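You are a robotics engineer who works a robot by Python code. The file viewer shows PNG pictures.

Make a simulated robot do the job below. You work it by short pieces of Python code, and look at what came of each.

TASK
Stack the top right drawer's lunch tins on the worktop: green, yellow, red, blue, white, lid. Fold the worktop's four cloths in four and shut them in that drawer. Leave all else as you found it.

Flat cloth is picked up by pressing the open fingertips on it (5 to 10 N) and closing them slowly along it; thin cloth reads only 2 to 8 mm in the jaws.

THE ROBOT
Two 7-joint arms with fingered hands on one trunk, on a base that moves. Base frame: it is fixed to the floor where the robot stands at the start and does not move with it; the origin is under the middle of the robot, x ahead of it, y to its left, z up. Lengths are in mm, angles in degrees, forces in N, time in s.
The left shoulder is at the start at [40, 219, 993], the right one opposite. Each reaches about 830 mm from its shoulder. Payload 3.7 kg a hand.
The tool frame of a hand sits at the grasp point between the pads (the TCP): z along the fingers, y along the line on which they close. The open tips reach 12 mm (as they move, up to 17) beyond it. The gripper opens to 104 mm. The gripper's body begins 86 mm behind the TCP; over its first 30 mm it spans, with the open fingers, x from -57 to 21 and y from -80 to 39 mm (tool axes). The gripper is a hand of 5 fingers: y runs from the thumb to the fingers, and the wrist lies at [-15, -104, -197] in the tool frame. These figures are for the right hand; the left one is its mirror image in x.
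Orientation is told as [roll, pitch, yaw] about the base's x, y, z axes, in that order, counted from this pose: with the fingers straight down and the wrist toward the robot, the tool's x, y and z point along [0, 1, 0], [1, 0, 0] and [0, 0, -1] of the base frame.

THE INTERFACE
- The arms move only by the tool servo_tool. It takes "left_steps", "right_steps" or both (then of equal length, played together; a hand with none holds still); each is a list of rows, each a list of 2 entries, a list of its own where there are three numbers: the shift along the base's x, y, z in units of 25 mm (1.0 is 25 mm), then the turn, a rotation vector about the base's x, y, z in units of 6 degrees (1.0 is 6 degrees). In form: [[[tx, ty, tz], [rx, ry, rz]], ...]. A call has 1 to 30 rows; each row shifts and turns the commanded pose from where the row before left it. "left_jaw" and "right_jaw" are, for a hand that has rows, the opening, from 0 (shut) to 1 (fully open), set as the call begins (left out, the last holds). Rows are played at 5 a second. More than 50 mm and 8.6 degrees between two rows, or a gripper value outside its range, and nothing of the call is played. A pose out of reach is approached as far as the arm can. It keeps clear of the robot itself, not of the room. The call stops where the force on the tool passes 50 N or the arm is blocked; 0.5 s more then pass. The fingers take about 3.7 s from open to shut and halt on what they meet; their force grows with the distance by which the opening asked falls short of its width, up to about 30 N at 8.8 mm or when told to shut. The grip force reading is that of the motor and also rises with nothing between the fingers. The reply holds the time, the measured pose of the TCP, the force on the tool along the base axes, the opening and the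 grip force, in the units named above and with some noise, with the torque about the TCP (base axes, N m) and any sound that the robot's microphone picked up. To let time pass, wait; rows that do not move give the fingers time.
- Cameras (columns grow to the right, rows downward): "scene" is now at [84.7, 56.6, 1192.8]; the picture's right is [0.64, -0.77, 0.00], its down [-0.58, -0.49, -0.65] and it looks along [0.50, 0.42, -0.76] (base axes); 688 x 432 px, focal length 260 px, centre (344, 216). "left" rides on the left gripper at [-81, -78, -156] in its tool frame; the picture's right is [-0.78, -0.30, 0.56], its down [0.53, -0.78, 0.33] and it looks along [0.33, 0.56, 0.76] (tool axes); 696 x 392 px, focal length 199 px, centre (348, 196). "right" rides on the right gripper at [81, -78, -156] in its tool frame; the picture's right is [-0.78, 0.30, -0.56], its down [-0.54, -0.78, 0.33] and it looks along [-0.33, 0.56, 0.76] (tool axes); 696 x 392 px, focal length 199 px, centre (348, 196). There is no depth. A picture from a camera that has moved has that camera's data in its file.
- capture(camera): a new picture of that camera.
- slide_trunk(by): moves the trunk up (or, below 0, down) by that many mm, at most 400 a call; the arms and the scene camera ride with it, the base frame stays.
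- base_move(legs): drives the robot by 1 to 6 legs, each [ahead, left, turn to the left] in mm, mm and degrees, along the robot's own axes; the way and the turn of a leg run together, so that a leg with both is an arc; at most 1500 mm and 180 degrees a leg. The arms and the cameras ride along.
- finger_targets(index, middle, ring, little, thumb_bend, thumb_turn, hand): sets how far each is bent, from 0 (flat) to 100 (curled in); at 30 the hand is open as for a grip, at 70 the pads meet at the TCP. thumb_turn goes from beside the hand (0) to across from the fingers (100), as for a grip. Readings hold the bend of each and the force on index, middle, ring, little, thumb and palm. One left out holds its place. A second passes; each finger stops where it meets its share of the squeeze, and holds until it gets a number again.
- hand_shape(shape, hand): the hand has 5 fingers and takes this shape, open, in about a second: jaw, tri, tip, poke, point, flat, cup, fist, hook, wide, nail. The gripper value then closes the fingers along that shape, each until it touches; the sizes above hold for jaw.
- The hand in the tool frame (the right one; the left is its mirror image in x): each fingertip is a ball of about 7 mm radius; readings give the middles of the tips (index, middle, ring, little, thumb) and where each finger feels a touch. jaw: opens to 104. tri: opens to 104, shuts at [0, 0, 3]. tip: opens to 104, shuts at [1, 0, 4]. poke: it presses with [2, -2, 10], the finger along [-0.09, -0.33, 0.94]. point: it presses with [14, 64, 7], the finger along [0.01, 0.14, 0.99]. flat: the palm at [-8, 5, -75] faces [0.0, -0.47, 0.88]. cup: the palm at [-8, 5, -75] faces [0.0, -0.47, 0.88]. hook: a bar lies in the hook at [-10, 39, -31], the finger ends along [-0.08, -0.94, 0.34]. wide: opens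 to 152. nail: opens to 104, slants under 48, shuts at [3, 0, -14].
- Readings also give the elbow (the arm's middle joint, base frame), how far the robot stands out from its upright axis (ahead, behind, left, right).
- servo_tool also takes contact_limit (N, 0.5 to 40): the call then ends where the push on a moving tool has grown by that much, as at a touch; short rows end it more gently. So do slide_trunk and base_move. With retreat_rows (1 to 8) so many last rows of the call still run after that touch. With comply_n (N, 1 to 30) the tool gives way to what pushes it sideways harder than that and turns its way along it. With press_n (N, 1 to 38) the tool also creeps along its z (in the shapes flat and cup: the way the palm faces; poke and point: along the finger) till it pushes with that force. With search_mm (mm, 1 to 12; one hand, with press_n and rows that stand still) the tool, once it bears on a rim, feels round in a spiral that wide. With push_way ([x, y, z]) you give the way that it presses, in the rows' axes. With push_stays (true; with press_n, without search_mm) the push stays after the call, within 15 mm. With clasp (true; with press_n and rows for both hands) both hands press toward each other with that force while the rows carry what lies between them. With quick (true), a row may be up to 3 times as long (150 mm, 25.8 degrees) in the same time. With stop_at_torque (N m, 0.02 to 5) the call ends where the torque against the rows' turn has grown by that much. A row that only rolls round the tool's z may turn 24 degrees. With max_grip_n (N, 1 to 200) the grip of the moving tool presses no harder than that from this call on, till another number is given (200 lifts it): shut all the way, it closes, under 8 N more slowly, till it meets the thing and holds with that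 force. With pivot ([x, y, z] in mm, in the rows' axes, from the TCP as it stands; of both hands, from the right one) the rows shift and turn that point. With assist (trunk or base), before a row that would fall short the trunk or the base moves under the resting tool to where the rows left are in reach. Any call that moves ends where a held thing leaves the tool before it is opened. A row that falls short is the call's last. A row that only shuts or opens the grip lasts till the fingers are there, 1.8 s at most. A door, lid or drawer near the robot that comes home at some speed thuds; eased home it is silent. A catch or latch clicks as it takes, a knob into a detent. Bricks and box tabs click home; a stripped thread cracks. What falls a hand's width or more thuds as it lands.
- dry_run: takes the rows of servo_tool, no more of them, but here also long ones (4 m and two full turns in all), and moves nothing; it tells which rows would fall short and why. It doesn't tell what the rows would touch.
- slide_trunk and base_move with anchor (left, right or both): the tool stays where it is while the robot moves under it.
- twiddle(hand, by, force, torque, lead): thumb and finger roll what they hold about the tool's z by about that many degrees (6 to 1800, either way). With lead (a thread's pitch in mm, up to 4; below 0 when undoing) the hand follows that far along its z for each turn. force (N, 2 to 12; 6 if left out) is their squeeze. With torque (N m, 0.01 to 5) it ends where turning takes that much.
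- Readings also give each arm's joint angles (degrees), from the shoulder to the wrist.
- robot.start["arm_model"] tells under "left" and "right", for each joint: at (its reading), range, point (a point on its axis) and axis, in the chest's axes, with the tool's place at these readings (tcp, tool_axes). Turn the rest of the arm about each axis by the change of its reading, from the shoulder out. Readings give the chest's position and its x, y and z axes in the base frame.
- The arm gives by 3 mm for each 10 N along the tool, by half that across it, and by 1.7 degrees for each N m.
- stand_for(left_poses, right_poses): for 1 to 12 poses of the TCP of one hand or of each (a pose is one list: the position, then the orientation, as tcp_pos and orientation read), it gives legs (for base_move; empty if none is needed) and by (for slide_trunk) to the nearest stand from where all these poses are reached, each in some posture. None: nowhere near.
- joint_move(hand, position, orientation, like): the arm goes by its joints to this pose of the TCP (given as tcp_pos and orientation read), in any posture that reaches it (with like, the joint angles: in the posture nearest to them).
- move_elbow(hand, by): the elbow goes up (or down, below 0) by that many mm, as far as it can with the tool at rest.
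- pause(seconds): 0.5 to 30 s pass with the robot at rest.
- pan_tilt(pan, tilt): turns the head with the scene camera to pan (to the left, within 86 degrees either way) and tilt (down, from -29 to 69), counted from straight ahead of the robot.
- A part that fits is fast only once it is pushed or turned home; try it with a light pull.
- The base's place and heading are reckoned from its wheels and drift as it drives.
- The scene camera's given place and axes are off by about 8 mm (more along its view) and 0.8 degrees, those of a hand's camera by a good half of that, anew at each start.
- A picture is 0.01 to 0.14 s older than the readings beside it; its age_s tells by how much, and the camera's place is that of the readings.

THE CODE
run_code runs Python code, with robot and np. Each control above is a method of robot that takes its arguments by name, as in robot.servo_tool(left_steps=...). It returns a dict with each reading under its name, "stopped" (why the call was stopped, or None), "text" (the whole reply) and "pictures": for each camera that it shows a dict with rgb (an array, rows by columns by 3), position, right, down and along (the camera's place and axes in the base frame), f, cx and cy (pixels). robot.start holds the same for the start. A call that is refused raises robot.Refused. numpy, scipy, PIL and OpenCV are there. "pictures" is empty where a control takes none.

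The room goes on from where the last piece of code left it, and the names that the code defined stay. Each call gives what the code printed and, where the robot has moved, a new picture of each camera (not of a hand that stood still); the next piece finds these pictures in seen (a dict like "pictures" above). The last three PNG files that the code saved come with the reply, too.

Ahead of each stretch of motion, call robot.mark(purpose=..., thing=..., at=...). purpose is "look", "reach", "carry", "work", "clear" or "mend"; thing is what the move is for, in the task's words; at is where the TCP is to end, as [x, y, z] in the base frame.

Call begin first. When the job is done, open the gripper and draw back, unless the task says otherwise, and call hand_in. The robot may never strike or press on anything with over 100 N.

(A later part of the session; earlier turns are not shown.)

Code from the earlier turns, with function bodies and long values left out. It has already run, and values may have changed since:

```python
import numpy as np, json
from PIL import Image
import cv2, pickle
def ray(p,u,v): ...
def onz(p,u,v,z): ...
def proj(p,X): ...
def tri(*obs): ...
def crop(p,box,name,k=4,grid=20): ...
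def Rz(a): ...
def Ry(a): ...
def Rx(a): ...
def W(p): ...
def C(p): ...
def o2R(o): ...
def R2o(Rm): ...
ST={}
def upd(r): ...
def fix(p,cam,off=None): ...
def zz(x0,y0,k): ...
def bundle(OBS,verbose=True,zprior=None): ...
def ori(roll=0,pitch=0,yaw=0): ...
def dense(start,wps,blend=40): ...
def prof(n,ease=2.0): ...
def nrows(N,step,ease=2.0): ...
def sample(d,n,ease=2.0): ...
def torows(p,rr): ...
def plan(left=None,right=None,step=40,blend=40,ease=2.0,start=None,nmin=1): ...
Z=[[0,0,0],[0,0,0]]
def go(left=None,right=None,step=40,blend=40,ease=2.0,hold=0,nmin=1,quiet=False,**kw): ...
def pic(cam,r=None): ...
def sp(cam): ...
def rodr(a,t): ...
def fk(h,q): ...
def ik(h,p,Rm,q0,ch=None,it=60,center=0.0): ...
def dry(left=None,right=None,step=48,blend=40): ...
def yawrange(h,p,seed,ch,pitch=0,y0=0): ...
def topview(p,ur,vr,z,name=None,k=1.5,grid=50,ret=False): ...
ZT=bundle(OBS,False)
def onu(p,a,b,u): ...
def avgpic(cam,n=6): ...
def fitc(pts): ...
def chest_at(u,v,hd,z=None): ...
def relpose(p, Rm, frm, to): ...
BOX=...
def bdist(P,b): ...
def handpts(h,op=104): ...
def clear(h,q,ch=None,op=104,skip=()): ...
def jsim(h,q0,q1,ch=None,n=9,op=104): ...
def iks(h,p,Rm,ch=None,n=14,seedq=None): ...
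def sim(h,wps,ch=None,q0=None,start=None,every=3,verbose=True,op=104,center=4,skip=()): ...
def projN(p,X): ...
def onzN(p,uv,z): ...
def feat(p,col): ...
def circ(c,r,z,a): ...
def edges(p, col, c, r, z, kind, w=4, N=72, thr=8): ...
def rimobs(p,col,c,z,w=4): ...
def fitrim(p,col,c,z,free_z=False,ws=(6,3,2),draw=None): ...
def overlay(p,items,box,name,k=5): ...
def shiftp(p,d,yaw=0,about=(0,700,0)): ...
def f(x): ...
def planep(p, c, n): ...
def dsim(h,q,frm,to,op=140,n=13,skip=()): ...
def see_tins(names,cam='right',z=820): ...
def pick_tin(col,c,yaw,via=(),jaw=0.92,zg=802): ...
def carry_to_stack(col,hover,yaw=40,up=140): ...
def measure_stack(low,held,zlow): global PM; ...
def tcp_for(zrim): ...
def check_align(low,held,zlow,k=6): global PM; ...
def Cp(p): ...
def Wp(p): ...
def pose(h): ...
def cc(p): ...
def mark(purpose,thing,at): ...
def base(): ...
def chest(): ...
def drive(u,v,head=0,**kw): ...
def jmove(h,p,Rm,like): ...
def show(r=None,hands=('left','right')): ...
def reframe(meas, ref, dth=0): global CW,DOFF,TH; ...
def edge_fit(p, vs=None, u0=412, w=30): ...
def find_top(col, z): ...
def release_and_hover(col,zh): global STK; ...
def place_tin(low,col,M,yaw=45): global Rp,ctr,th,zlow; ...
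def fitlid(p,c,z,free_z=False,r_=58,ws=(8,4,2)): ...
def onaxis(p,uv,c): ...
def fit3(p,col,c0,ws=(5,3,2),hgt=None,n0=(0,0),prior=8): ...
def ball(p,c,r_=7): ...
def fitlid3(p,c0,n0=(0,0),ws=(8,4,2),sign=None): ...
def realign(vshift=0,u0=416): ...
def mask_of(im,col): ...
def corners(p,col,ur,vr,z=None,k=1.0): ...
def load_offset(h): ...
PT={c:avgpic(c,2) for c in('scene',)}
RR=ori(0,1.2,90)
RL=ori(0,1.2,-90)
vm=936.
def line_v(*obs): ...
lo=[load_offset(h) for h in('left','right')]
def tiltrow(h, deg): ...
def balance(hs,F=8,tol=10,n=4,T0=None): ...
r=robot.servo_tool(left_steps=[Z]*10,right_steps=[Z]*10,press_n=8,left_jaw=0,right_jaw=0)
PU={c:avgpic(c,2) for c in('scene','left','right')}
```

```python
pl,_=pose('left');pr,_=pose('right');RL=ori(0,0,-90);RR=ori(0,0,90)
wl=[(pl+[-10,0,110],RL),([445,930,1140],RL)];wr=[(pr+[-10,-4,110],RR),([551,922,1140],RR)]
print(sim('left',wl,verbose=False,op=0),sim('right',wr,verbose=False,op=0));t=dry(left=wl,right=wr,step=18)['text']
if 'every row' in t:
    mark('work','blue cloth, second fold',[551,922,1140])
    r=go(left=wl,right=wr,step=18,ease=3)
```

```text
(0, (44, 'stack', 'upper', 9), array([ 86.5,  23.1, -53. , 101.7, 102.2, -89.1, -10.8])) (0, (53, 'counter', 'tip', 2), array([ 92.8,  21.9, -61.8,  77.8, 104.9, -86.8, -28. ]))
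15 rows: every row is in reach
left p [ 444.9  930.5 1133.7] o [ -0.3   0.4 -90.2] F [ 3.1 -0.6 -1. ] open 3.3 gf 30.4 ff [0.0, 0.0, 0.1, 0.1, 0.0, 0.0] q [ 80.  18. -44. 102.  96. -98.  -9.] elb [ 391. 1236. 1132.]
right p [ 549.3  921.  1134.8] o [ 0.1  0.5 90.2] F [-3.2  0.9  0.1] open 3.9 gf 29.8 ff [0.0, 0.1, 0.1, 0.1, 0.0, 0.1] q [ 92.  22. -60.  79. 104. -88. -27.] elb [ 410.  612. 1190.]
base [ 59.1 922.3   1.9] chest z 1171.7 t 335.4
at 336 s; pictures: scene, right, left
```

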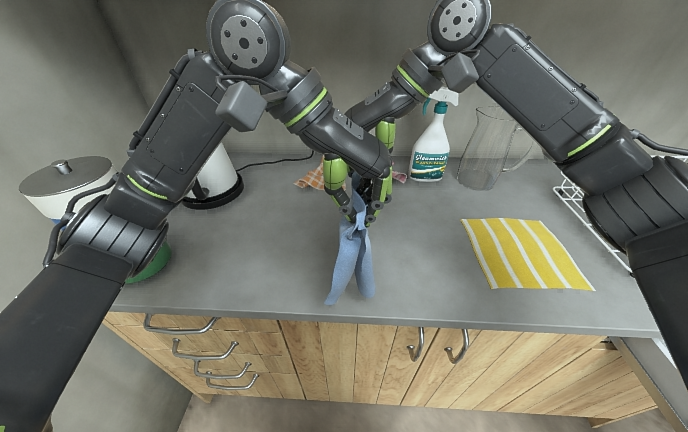

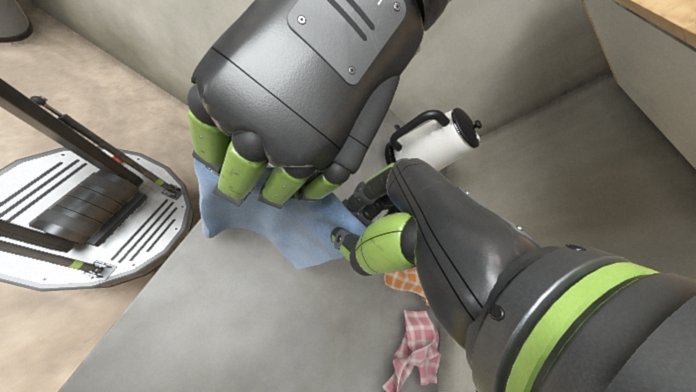

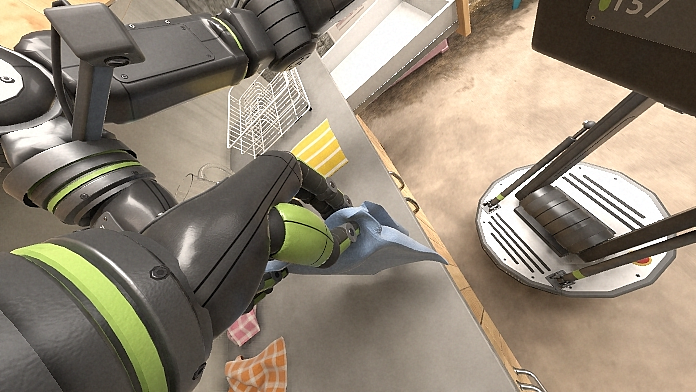

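```python
Sx=fix(avgpic('scene',3),'scene');crop(Sx,(300,170,410,320),'a.png',6,10)
print([onu(Sx,a,b,420) for a,b in((327,305),(367,300))])
BOX['dfront']=([-10,-50,735],[21,400,878]);BOX['dleft']=([0,343,740],[460,357,862]);BOX['dright']=([0,-10,740],[460,3,862]);BOX['dhandle']=([-58,70,797],[-10,240,813]);BOX['dback']=([489,-10,740],[500,357,862])
def layposes(u,z,tilt,vl=293,vr=189):
    T=Ry(-tilt)
    return (np.array([u,vl,z]),T@ori(0,0,180)),(np.array([u,vr,z]),T@ori(0,0,0))
LAY=[layposes(345,990,8),layposes(330,950,12),layposes(130,795,17)]
ql0=np.array(ST['left_joint angles']);qr0=np.array(ST['right_joint angles'])
for stand in((130,680,-90),(130,640,-90),(110,680,-80),(80,680,-75),(130,720,-80)):
    ch=chest_at(*stand);out=[]
    for i,(h,q0) in enumerate((('left',ql0),('right',qr0))):
        st=relpose(*pose(h),base(),stand)
        w,cl_,q=sim(h,[x[i] for x in LAY],ch=ch,q0=q0,start=st,verbose=False,op=10,skip=('dfloor',));w2,_,qs=sim(h,[LAY[0][i]],ch=ch,q0=q0,start=st,verbose=False,op=10)
        out.append((h,w,cl_,qs.round().tolist(),q.round().tolist(),dsim(h,q0,base(),stand,10)))
    print(stand);[print('   ',o) for o in out]
```

```text
[array([420. , 978.3, 941.5]), array([420. , 907.4, 964.5])]
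(130, 680, -90)
    ('left', 0, (-35, 'rack', 'upper', 16), [64.0, 60.0, -52.0, 113.0, 103.0, -86.0, -40.0], [58.0, 22.0, -79.0, 98.0, 67.0, -73.0, -18.0], (40, 'rack', 'upper', np.float64(0.92)))
    ('right', 0, (-6, 'dfront', 'hand', 20), [80.0, -8.0, -71.0, 56.0, 93.0, -62.0, -33.0], [49.0, 24.0, -62.0, 71.0, 101.0, -56.0, -67.0], (74, 'upper', 'fore', np.float64(0.0)))
(130, 640, -90)
    ('left', 0, (-62, 'rack', 'upper', 16), [61.0, 65.0, -50.0, 122.0, 104.0, -84.0, -36.0], [55.0, 23.0, -80.0, 106.0, 62.0, -74.0, -12.0], (36, 'rack', 'upper', np.float64(0.92)))
    ('right', 0, (-6, 'dfront', 'hand', 20), [79.0, -4.0, -73.0, 70.0, 89.0, -60.0, -23.0], [47.0, 29.0, -66.0, 83.0, 99.0, -51.0, -61.0], (74, 'upper', 'fore', np.float64(0.0)))
(110, 680, -80)
    ('left', 0, (3, 'rack', 'upper', 15), [69.0, 47.0, -57.0, 103.0, 101.0, -90.0, -46.0], [61.0, 13.0, -83.0, 90.0, 70.0, -72.0, -26.0], (39, 'rack', 'upper', np.float64(1.0)))
    ('right', 0, (-6, 'dfront', 'hand', 18), [78.0, 4.0, -70.0, 67.0, 88.0, -60.0, -24.0], [45.0, 36.0, -60.0, 82.0, 100.0, -49.0, -61.0], (74, 'upper', 'fore', np.float64(0.0)))
(80, 680, -75)
    ('left', 0, (27, 'dleft', 'fing', 18), [72.0, 42.0, -58.0, 96.0, 102.0, -93.0, -52.0], [62.0, 12.0, -83.0, 88.0, 73.0, -72.0, -32.0], (53, 'rack', 'upper', np.float64(1.0)))
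    ('right', 0, (-6, 'dfront', 'hand', 18), [79.0, 6.0, -70.0, 67.0, 86.0, -59.0, -20.0], [44.0, 39.0, -61.0, 86.0, 98.0, -44.0, -56.0], (74, 'upper', 'fore', np.float64(0.0)))
(130, 720, -80)
    ('left', 0, (21, 'rack', 'fore', 13), [72.0, 39.0, -59.0, 94.0, 99.0, -91.0, -47.0], [63.0, 6.0, -83.0, 77.0, 74.0, -71.0, -32.0], (47, 'rack', 'upper', np.float64(1.0)))
    ('right', 0, (-6, 'dfront', 'hand', 17), [79.0, 3.0, -68.0, 58.0, 92.0, -63.0, -33.0], [46.0, 32.0, -55.0, 71.0, 103.0, -56.0, -69.0], (74, 'upper', 'fore', np.float64(0.0)))
at 336 s; pictures: a.png
```

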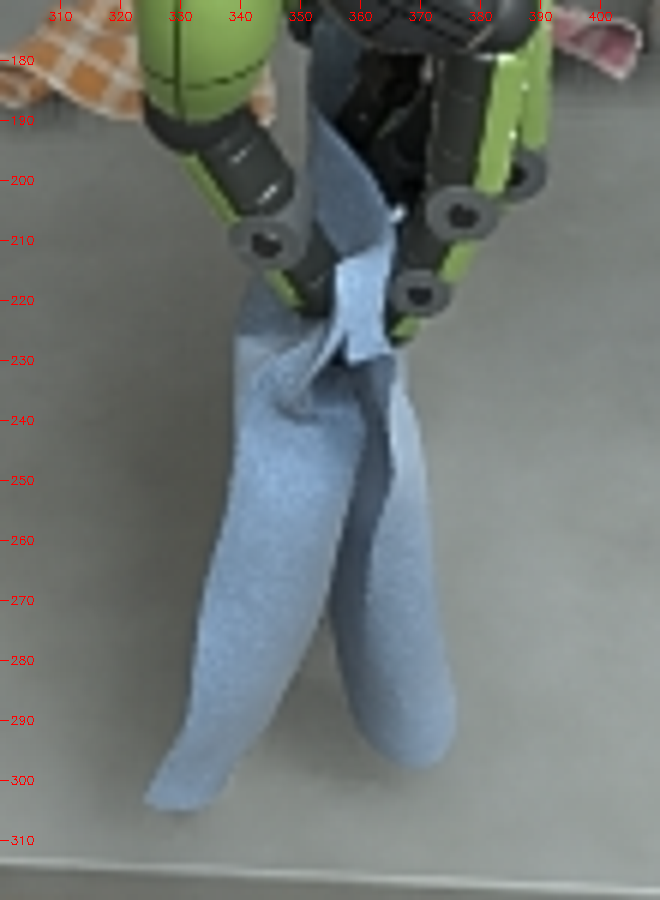

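```python
DS=(65,690,-75)
print(dsim('left',ql0,base(),DS,10),dsim('right',qr0,base(),DS,10))
mark('carry','blue cloth',[190,210,1135])
r=drive(*DS);show(r)
r=robot.pan_tilt(pan=0,tilt=55);upd(r)
PV={c:avgpic(c,2) for c in('scene','left','right')}
ims=[topview(fix(PV[c],c),(-60,520),(-80,440),862,k=1.0) for c in PV]
Image.fromarray(np.hstack(ims)).save('a.png')
```

```text
(62, 'stack', 'upper', np.float64(0.0)) (74, 'upper', 'fore', np.float64(0.0))
left p [ 161.8  312.8 1133.9] o [   0.1    0.5 -166.6] F [-0.1 -3.8 -0.7] open 2.5 gf 29.9 ff [0.1, 0.1, 0.1, 0.0, 0.1, 0.0] q [ 80.  18. -44. 102.  96. -98.  -9.] elb [ 446.  437. 1132.]
right p [ 176.3  208.9 1134.5] o [ 0.1  0.5 13.8] F [ 0.   3.7 -0.2] open 3.8 gf 30.0 ff [0.0, 0.0, 0.0, 0.0, 0.0, 0.1] q [ 92.  22. -60.  79. 104. -88. -27.] elb [-155.  272. 1190.]
base [ 64.9 685.6 -74.4] chest z 1171.6 t 340.3
at 342 s; pictures: scene, right, left, a.png
```

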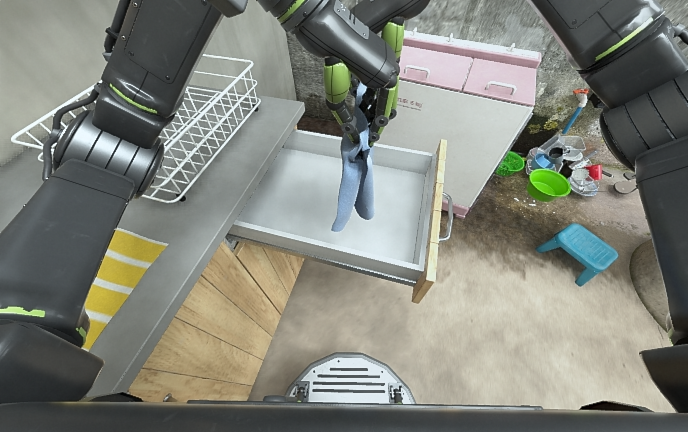

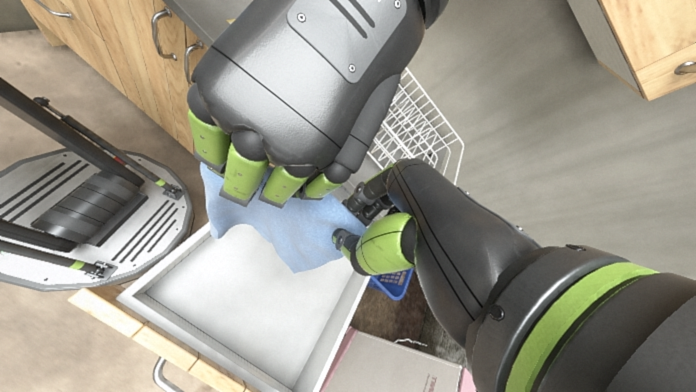

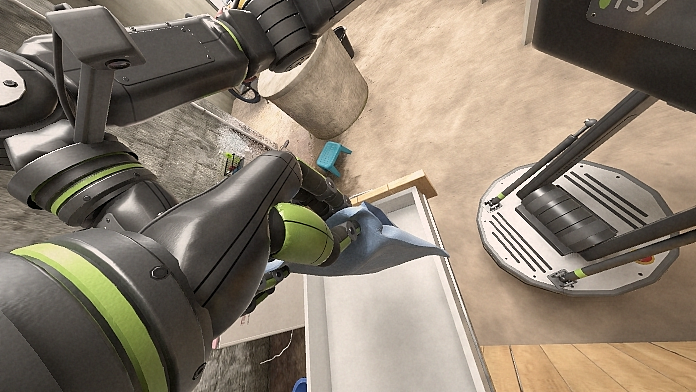

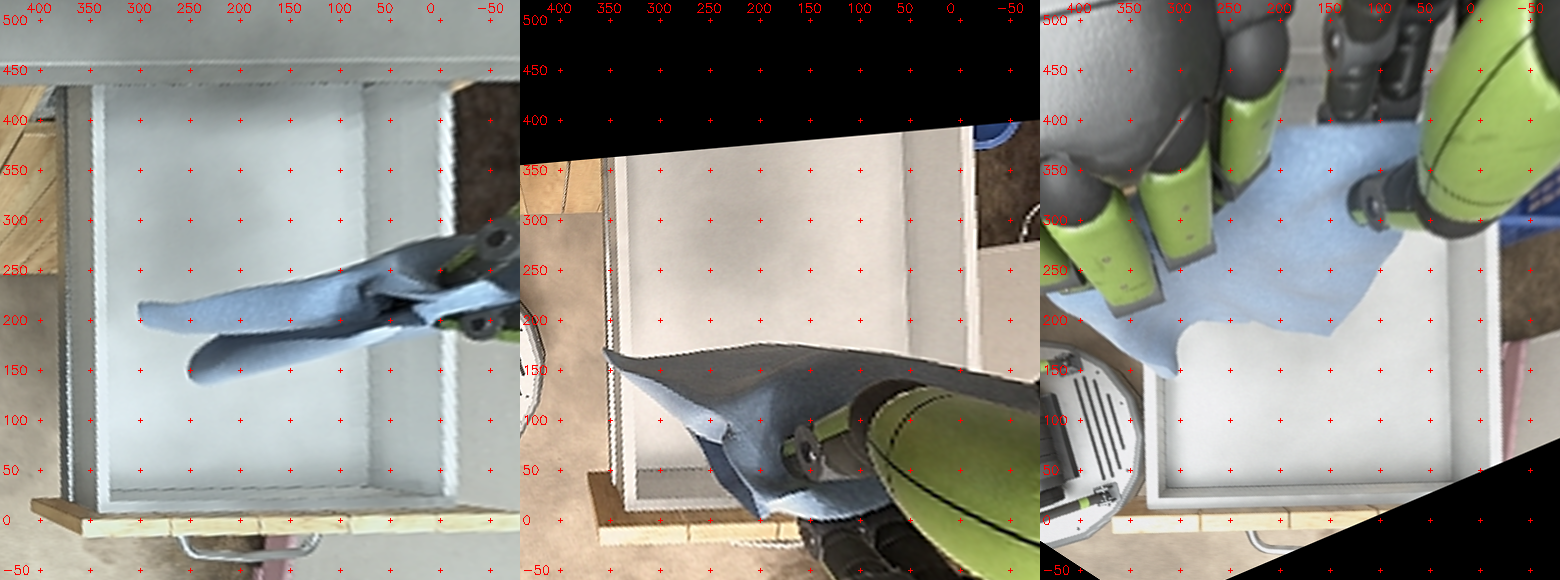

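```python
Sx,Lx,Rx_=(fix(PV[c],c) for c in('scene','left','right'))
print('left half near tip',tri((Sx,332,231),(Lx,449,256)),'right half',tri((Sx,368,220),(Rx_,217,239)),onz(Rx_,297,273,965))
BOX['dleft']=([0,331,740],[460,346,862]);BOX['dright']=([0,-18,740],[460,-4,862]);BOX['dfront']=([-12,-55,735],[22,370,878])
LAY=[layposes(345,1060,6,272,168),layposes(365,990,10,272,168),layposes(345,950,13,272,168),layposes(150,796,16,272,168)]
wl=[x[0] for x in LAY];wr=[x[1] for x in LAY]
print(sim('left',wl,verbose=False,op=10,skip=('dfloor',)),sim('right',wr,verbose=False,op=10,skip=('dfloor',)));t=dry(left=wl,right=wr,step=25,blend=15)['text']
```

```text
left half near tip (array([184.1, 371.8, 982.3]), array([0.9, 0.9])) right half (array([135.5, 298.9, 930.8]), array([1.6, 1.6])) [163.6 175.7 965. ]
(0, (36, 'dleft', 'fing', 19), array([ 63.9,  14.3, -82.8,  83.5,  78.1, -70.9, -40.1])) (0, (7, 'dfront', 'hand', 19), array([ 48. ,  32. , -61.3,  77.5,  96.3, -46.5, -54.8]))
23 rows: every row is in reach
at 342 s; pictures: scene
```

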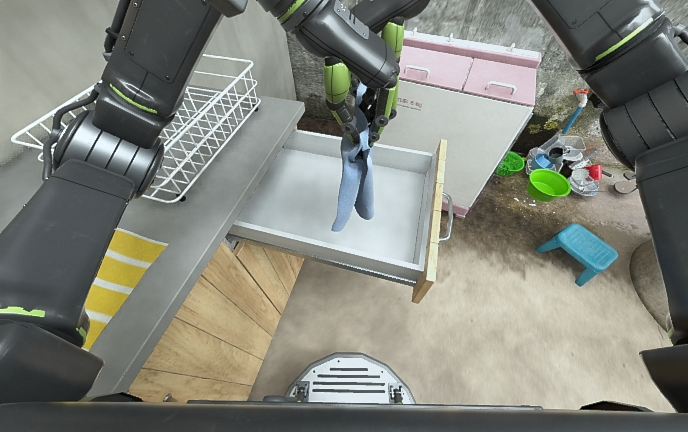

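```python
LAY=[layposes(335,1050,5,258,154),layposes(370,978,10,258,154),layposes(162,795,16,258,154)]
wl=[x[0] for x in LAY];wr=[x[1] for x in LAY]
print(sim('left',wl,verbose=False,op=10,skip=('dfloor',)),sim('right',wr,verbose=False,op=10,skip=('dfloor',)));t=dry(left=wl,right=wr,step=25,blend=15)['text']
if 'every row' in t:
    mark('carry','blue cloth',[162,154,795])
    r=go(left=wl[:2],right=wr[:2],step=25,blend=20,ease=2)
    PV={c:avgpic(c,2) for c in('scene',)};crop(PV['scene'],(220,90,450,290),'a.png',4,0)
```

```text
(0, (37, 'rack', 'fore', 14), array([ 64.2,  14.2, -82. ,  80. ,  79.5, -71.2, -43.9])) (0, (13, 'dfront', 'hand', 19), array([ 49.2,  28.5, -60.3,  72.1,  96.6, -48. , -57. ]))
23 rows: every row is in reach
left p [370.8 258.4 978. ] o [  0.1   9.6 179.7] F [-0.2 -3.9 -1.2] open 1.4 gf 29.8 ff [0.1, 0.0, 0.0, 0.0, 0.0, 0.1] q [  70.   36.  -53.   82.   95. -100.  -62.] elb [ 520.  510. 1093.]
right p [371.7 154.9 977.2] o [-0.1 -9.5  0.1] F [0.5 4.2 0.2] open 3.7 gf 29.7 ff [0.0, 0.0, 0.0, 0.0, 0.0, 0.0] q [ 83.  -4. -76.  44.  99. -54. -35.] elb [ -15.  298. 1137.]
base [ 64.9 685.5 -74.4] chest z 1171.5 t 345.5
at 346 s; pictures: scene, right, left, a.png
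```

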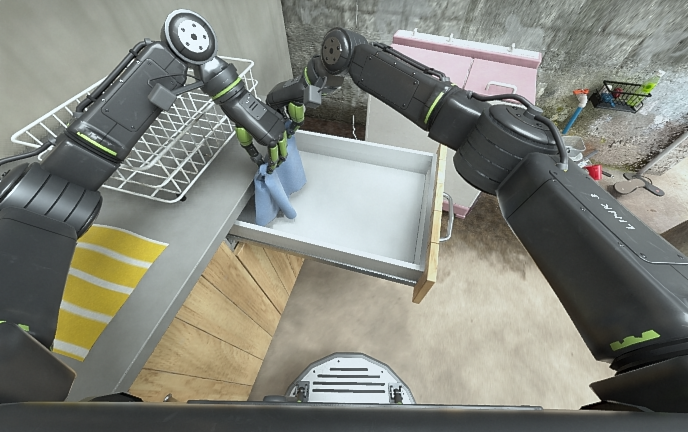

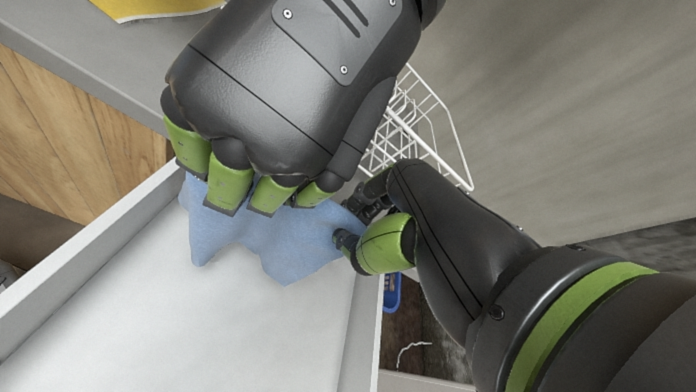

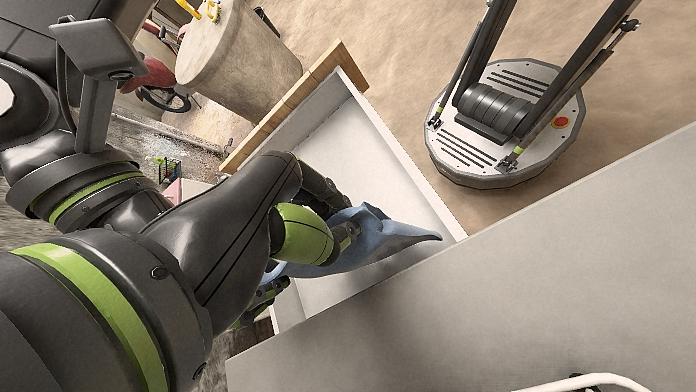

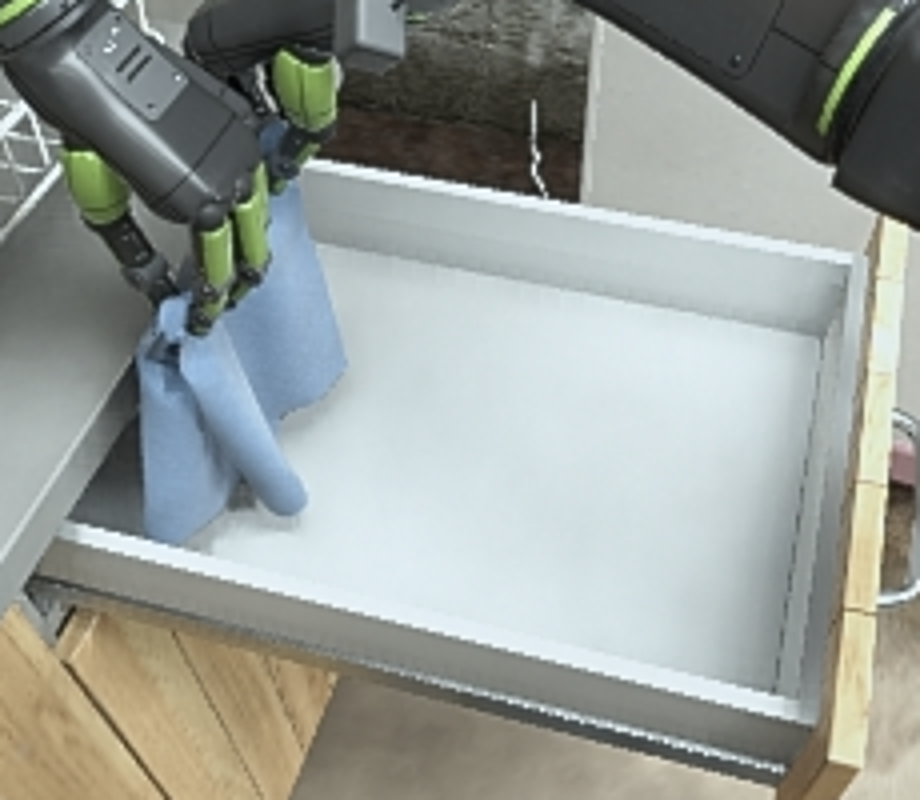

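```python
Sx=fix(PV['scene'],'scene');Rx_=sp('right');Lx=sp('left')
print('lead near',tri((Sx,294,217),(Rx_,200,265)),'lead far',tri((Sx,306,183),(Rx_,283,286)),'trail near',tri((Sx,260,224),(Lx,443,239)))
print('floor z by corner',tri((Sx,220+822/4,90+337/4),(fix(PT['scene'],'scene'),0,0))[0]*0,onz(Sx,220+822/4,90+337/4,772),onz(Sx,220+320/4,90+243/4,772))
```

```text
lead near (array([343., 247., 788.]), array([0.1, 0.1])) lead far (array([354.7, 133.5, 798.3]), array([2.4, 2.4])) trail near (array([404.1, 311.1, 818.5]), array([3., 3.]))
floor z by corner [0. 0. 0.] [ 24.3 -24.5 772. ] [436.4 -17.8 772. ]
at 346 s; pictures: none, as the robot has not moved
```

```python
LAY=[layposes(366,963,10,258,154),layposes(322,953,12,258,154),layposes(158,794,16,258,154)]
wl=[x[0] for x in LAY];wr=[x[1] for x in LAY]
t=dry(left=wl,right=wr,step=13,blend=10)['text']
if 'every row' in t:
    r=go(left=wl,right=wr,step=13,blend=10,ease=2)
    PV={c:avgpic(c,2) for c in('scene',)};crop(PV['scene'],(220,110,460,290),'a.png',4,0)
```

```text
23 rows: every row is in reach
left p [157.1 258.  795.4] o [  -0.1   16.5 -179.7] F [-0.2 -2.5 -0.9] open 1.3 gf 30.4 ff [0.0, 0.0, 0.0, 0.0, 0.0, 0.0] q [ 57.  11. -71.  80.  70. -80. -45.] elb [ 399.  463. 1006.]
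right p [156.3 153.8 793.9] o [  0.1 -16.4  -0.3] F [1.2 3.9 0.6] open 3.7 gf 30.1 ff [0.1, 0.1, 0.1, 0.0, 0.0, 0.0] q [ 55.  32. -72.  73. 108. -41. -60.] elb [-221.  325. 1018.]
base [ 64.9 685.5 -74.4] chest z 1171.2 t 351.1
at 351 s; pictures: scene, right, left, a.png
```

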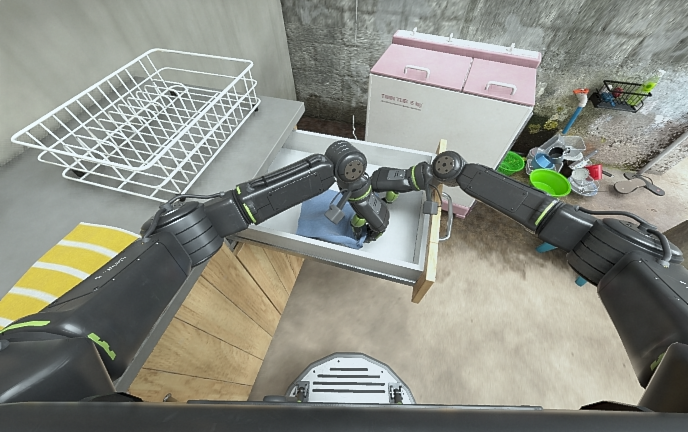

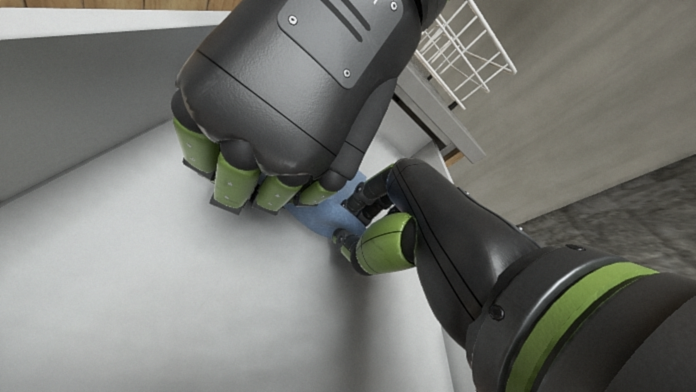

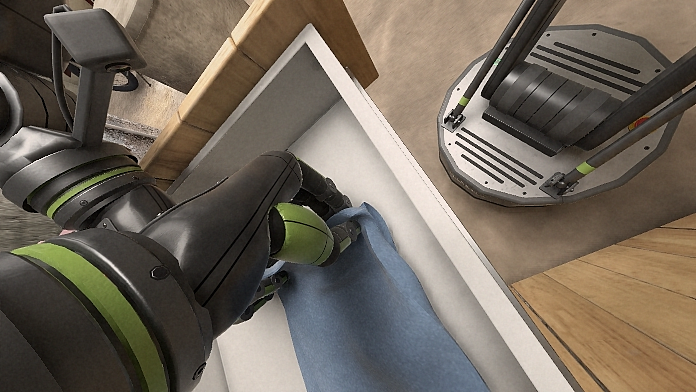

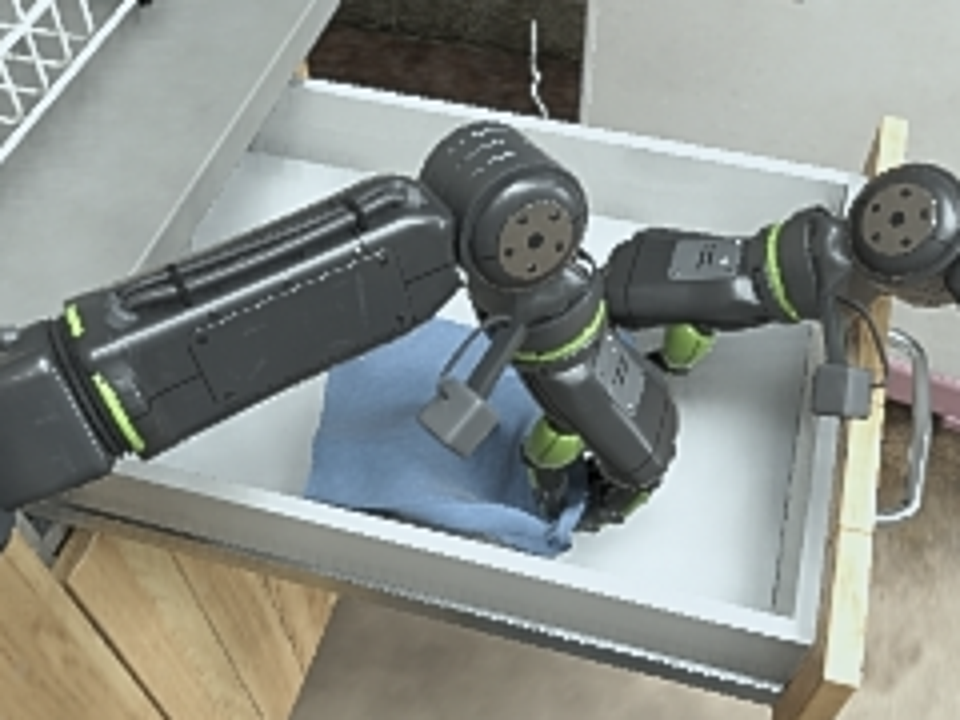

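```python
mark('clear','blue cloth',[150,200,1080])
a=layposes(152,804,16,258,154)
r=go(left=[a[0]],right=[a[1]],step=2.5,ease=0,left_jaw=0.33,right_jaw=0.33,quiet=True)
b=layposes(108,818,15,258,154);c_=layposes(105,900,10,258,154)
wl=[b[0],c_[0],([290,310,1090],ori(0,0,-140))];wr=[b[1],c_[1],([60,170,1090],ori(0,0,-25))]
print(sim('left',wl,verbose=False,op=35,skip=('dfloor',)),sim('right',wr,verbose=False,op=35,skip=('dfloor',)));t=dry(left=wl,right=wr,step=24,blend=15)['text']
if 'every row' in t:
    r=go(left=wl[:2],right=wr[:2],step=13,blend=12,quiet=True)
    r=go(left=wl[2:],right=wr[2:],step=34,blend=15)
    PV={c:avgpic(c,3) for c in('scene','left','right')};crop(PV['scene'],(260,150,420,280),'a.png',7,0)
    ims=[topview(fix(PV[c],c),(20,440),(-10,340),780,k=1.4) for c in PV];Image.fromarray(np.hstack(ims)).save('b.png')
```

```text
(0, (25, 'dfront', 'fing', 3), array([ 78.6,  47.1, -52. , 113.1,  95.2, -83. ,  -1. ])) (0, (32, 'dfront', 'fing', 2), array([ 90.7,  47.8, -68.7, 102.4,  91.2, -74.4,   6.1]))
17 rows: every row is in reach
left p [ 290.5  309.6 1090.2] o [   0.     0.1 -140.2] F [ 0.4 -0.  -0.2] open 34.5 gf 0.0 ff [0.1, 0.1, 0.1, 0.0, 0.1, 0.0] q [ 70.  40. -40. 113.  90. -93.  -1.] elb [ 538.  530. 1102.]
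right p [  60.4  170.2 1089.9] o [  0.1   0.1 -24.5] F [-0.1  0.1 -0.3] open 35.1 gf 0.0 ff [0.0, 0.1, 0.0, 0.1, 0.0, 0.0] q [ 95.  49. -74. 102.  94. -71.   5.] elb [-295.  314. 1196.]
base [ 64.8 685.5 -74.4] chest z 1171.2 t 358.6
at 359 s; pictures: scene, right, left, a.png, b.png
```

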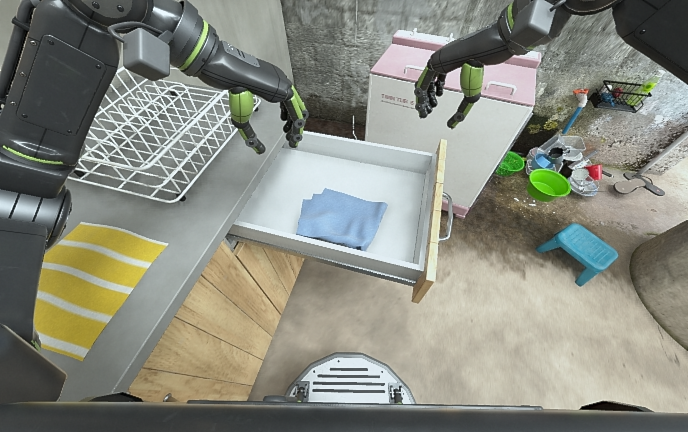

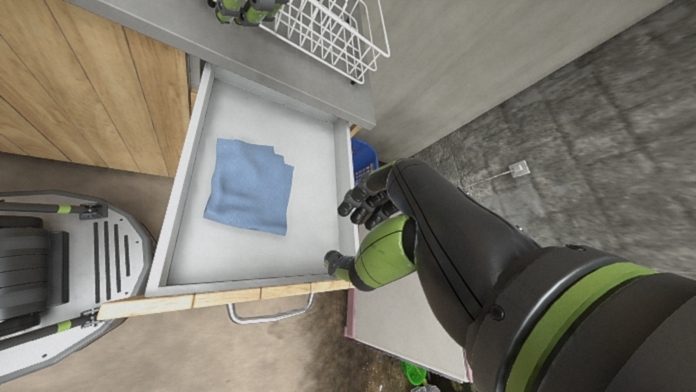

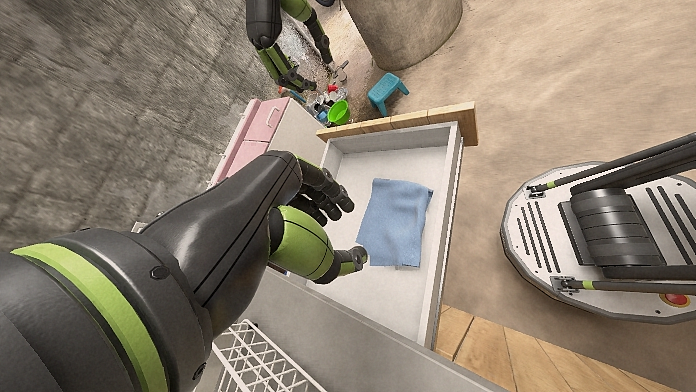

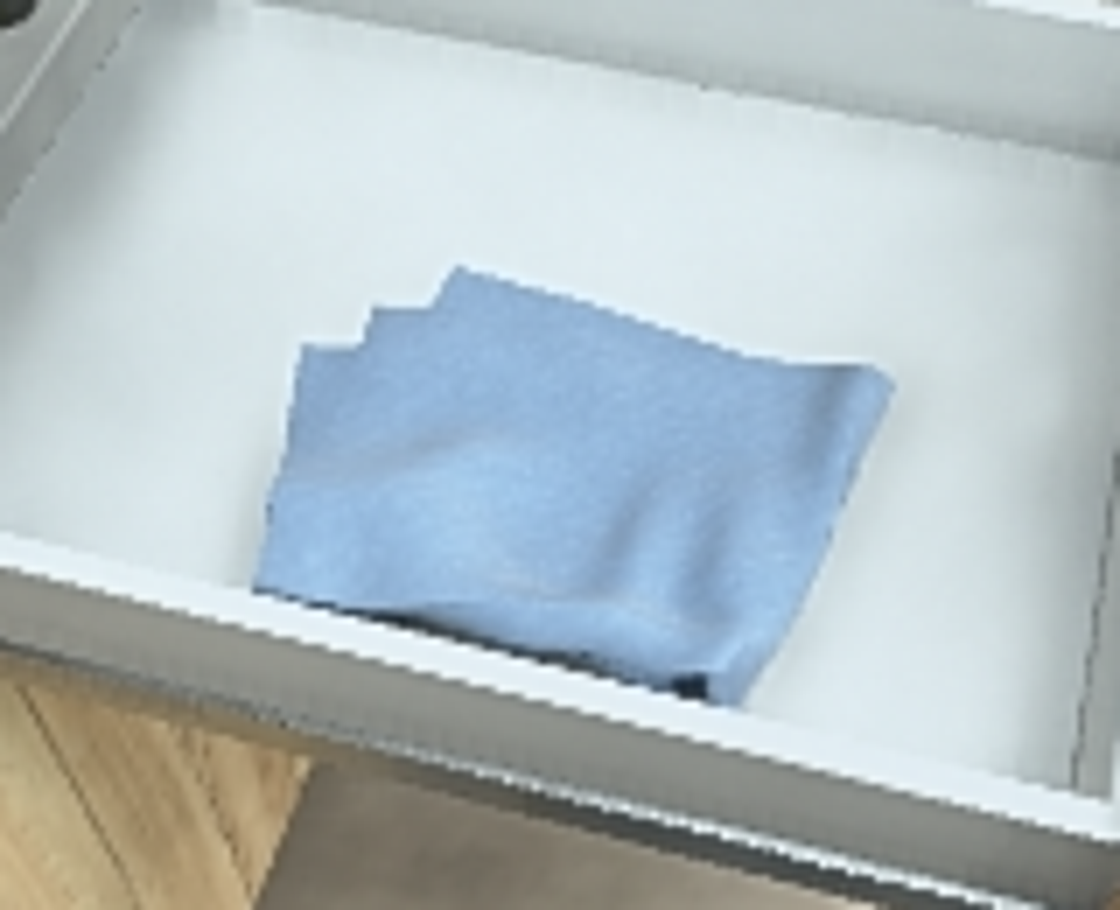

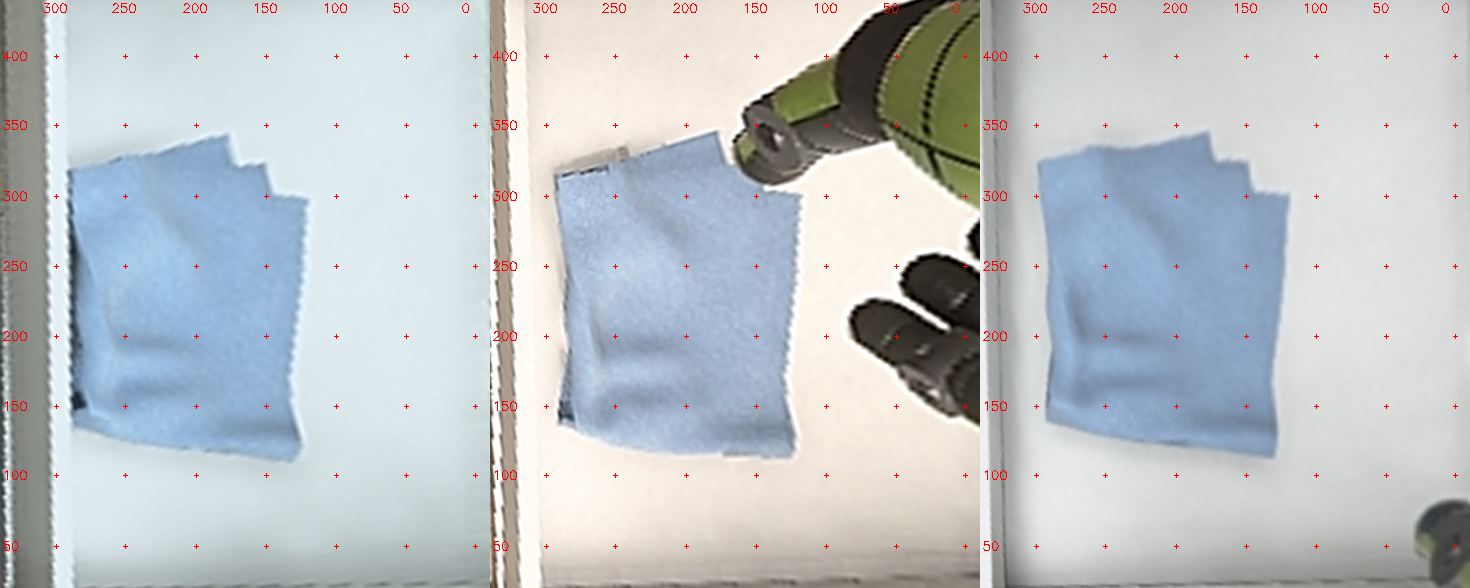

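```python
r=robot.hand_shape(shape='poke',hand='right');upd(r);print(ST['right_fingertips'])
Rk=ori(0,0,0)
wr=[([250,180,930],ori(0,0,-5)),([325,186,835],Rk)];wl=[([330,420,1110],ori(0,0,-115))]
print(sim('right',wr,verbose=False,op=10,skip=('dfloor',)),sim('left',wl,verbose=False,op=35));t=dry(right=wr,left=wl,step=30)['text']
if 'every row' in t:
    mark('mend','blue cloth, top corner',[335,186,785])
    r=go(right=wr,left=wl,step=30)
    PW={c:avgpic(c,4) for c in('right','scene')}
    def enh(im,lo=1,hi=99,k=1):
        g=im.astype(float).mean(2);g=cv2.GaussianBlur(g,(0,0),1.2*k);g=g-cv2.GaussianBlur(g,(0,0),14*k);return np.clip(128+g*9,0,255).astype('u1')
    im=topview(fix(PW['right'],'right'),(200,400),(80,340),779,'a.png',k=3.5,grid=20)
```

```text
[[2.5, 4.4, 4.4], [-9.1, -3.3, -41.9], [-25.1, -7.2, -49.0], [-39.6, -9.8, -55.8], [10.6, 2.4, -39.6]]
(0, (40, 'counter', 'fing', 13), array([ 69.9,  -0. , -80.2,  51.7,  85.8, -51.7, -30.2])) (0, (143, 'counter', 'upper', 2), array([ 75.1,  66. , -36.9, 137.4,  96.7, -88.7,  30. ]))
13 rows: every row is in reach
left p [ 329.6  420.2 1109.3] o [   0.2    0.  -114.8] F [ 0.1 -0.1 -0.1] open 34.5 gf 0.1 ff [0.1, 0.0, 0.0, 0.0, 0.0, 0.1] q [ 70.  60. -29. 138.  94. -96.  32.] elb [ 588.  624. 1129.]
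right p [324.7 185.5 834.8] o [-0.2  0.2 -0.3] F [ 0.   0.  -0.2] open 0.0 gf 0.0 ff [0.1, 0.1, 0.0, 0.0, 0.0, 0.0] q [ 71.   1. -83.  53.  88. -50. -29.] elb [ -42.  303. 1072.]
base [ 64.9 685.5 -74.4] chest z 1170.8 t 364.2
at 364 s; pictures: scene, right, left, a.png
```

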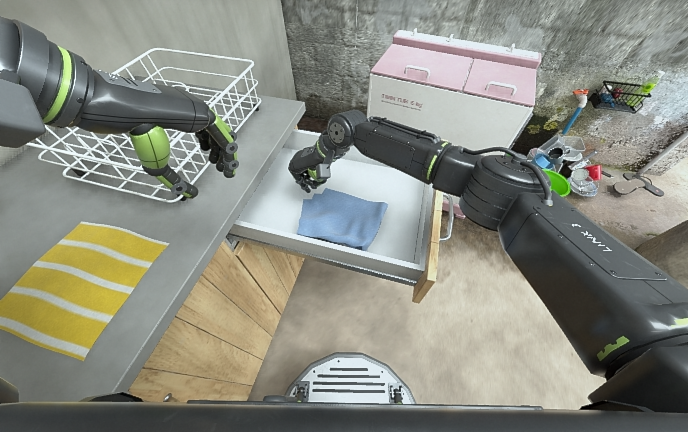

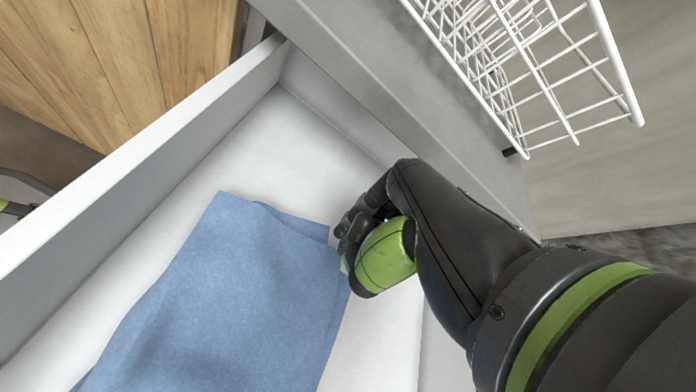

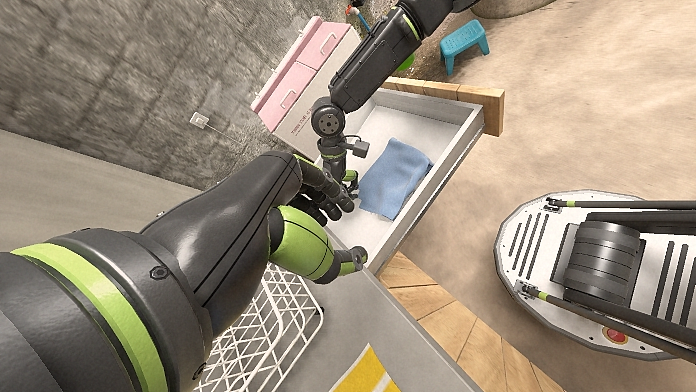

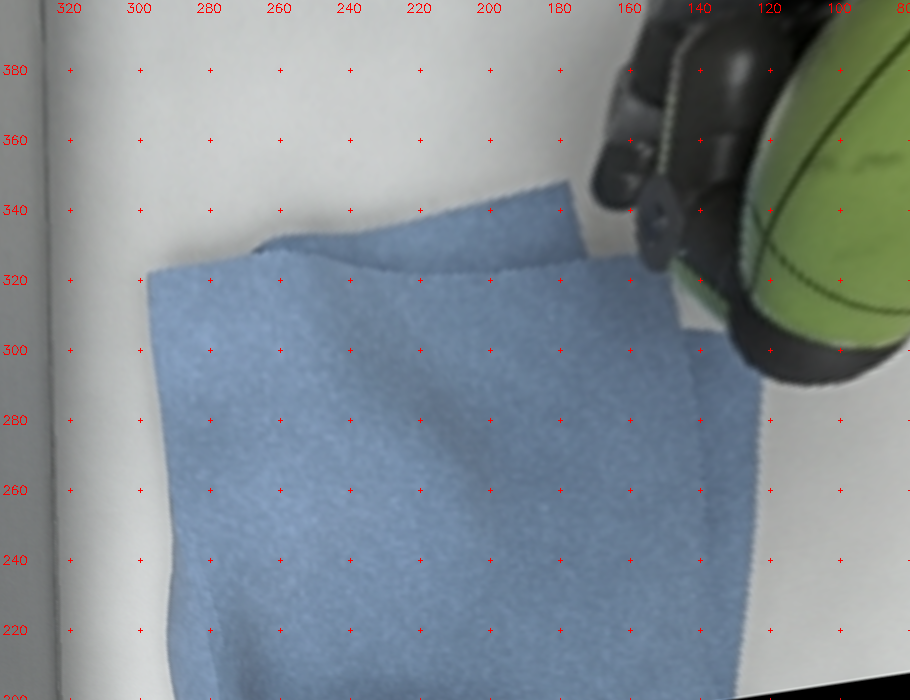

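```python
r=go(right=[([333,185.5,792],Rk)],step=12,quiet=True)
r=robot.servo_tool(right_steps=[Z]*4,press_n=4,push_way=[0,0,-1]);show(r,['right'])
p,_=pose('right')
r=go(right=[(p+[-2,-46,0],None)],step=6,press_n=4,push_way=[0,0,-1])
p,_=pose('right')
r=go(right=[(p+[-3,0,55],None)],step=16)
PW={c:avgpic(c,4) for c in('right','scene')}
im=topview(fix(PW['right'],'right'),(200,400),(80,340),779,'a.png',k=3.5,grid=20)
im=topview(fix(PW['scene'],'scene'),(80,400),(80,340),779,'b.png',k=2,grid=20)
```

```text
right p [333.2 186.2 785. ] o [ 0.1 -0.1  0.2] F [ 0.   0.  -0.2] open 0.0 gf 0.1 ff [0.0, 0.0, 0.0, 0.0, 0.1, 0.0] q [ 66.  -4. -81.  42.  89. -48. -39.] elb [ -18.  322. 1047.]
base [ 64.9 685.5 -74.4] chest z 1170.8 t 367.0
  * right hand out of reach, approached as far as the arm can: row 8 (row 8: the arm is stretched; short by 5.0 mm and 0.0 degrees)
right p [332.6 152.2 779.9] o [ 0.1 -0.3  0.2] F [0.3 1.6 4.6] open 0.0 gf 0.1 ff [1.4, 0.0, 0.1, 0.1, 0.0, 0.0] q [ 68. -17. -73.  11.  97. -52. -62.] elb [  43.  350. 1067.]
base [ 64.9 685.6 -74.4] chest z 1171.0 t 369.0
right p [328.8 151.3 833.8] o [0.  0.  0.2] F [ 0.2  0.  -0.1] open 0.0 gf 0.0 ff [0.1, 0.0, 0.1, 0.1, 0.0, 0.0] q [ 72.  -6. -81.  35.  96. -52. -44.] elb [  -8.  314. 1080.]
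base [ 64.9 685.5 -74.4] chest z 1171.4 t 370.5
at 370 s; pictures: scene, right, a.png, b.png
```

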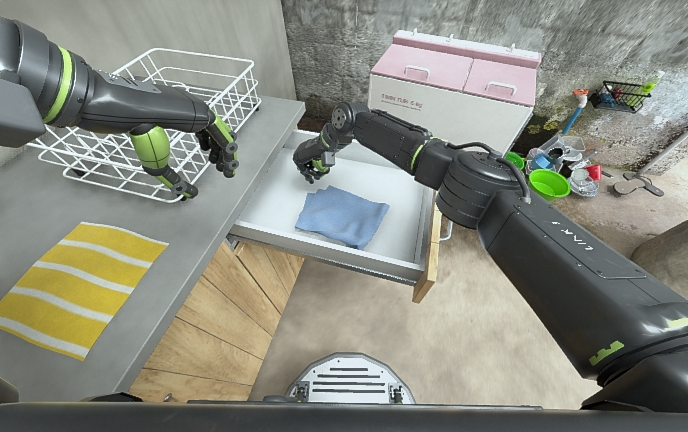

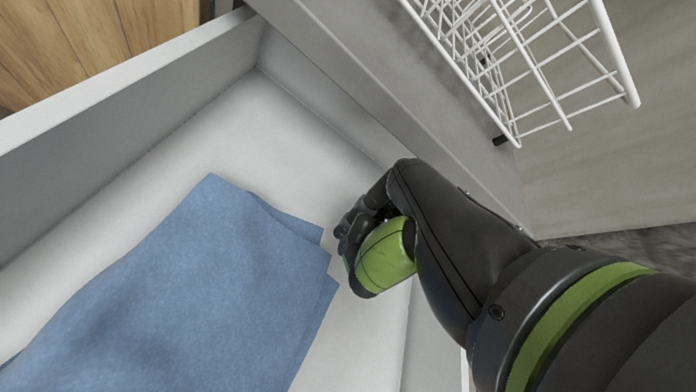

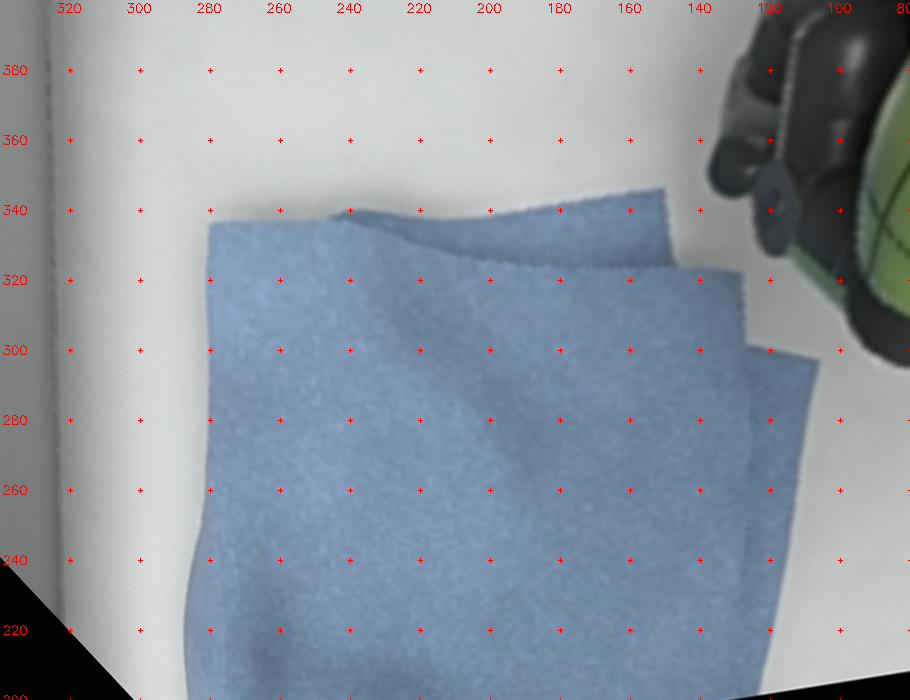

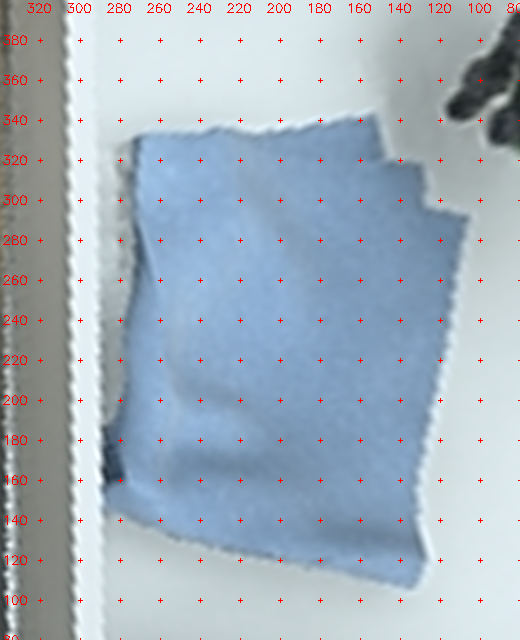

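```python
import inspect
print(base(), chest(), pose('left'), pose('right'))
p=avgpic('scene',3)
from PIL import Image
Image.fromarray(p['rgb'].astype(np.uint8)).resize((1376,864)).save('s.png')
```

```text
(np.float64(64.86922268126636), np.float64(685.5243331399989), np.float64(-74.40449971346283)) (array([  65. ,  684.8, 1171.4]), array([[ 0.3,  1. ,  0. ],
       [-1. ,  0.3, -0. ],
       [-0. , -0. ,  1. ]])) (array([ 330.2,  419.8, 1109.1]), array([[ 0.9, -0.4,  0. ],
       [-0.4, -0.9, -0. ],
       [ 0. ,  0. , -1. ]])) (array([328.8, 151.3, 833.8]), array([[-0.,  1.,  0.],
       [ 1.,  0.,  0.],
       [ 0.,  0., -1.]]))
at 370 s; pictures: s.png
```

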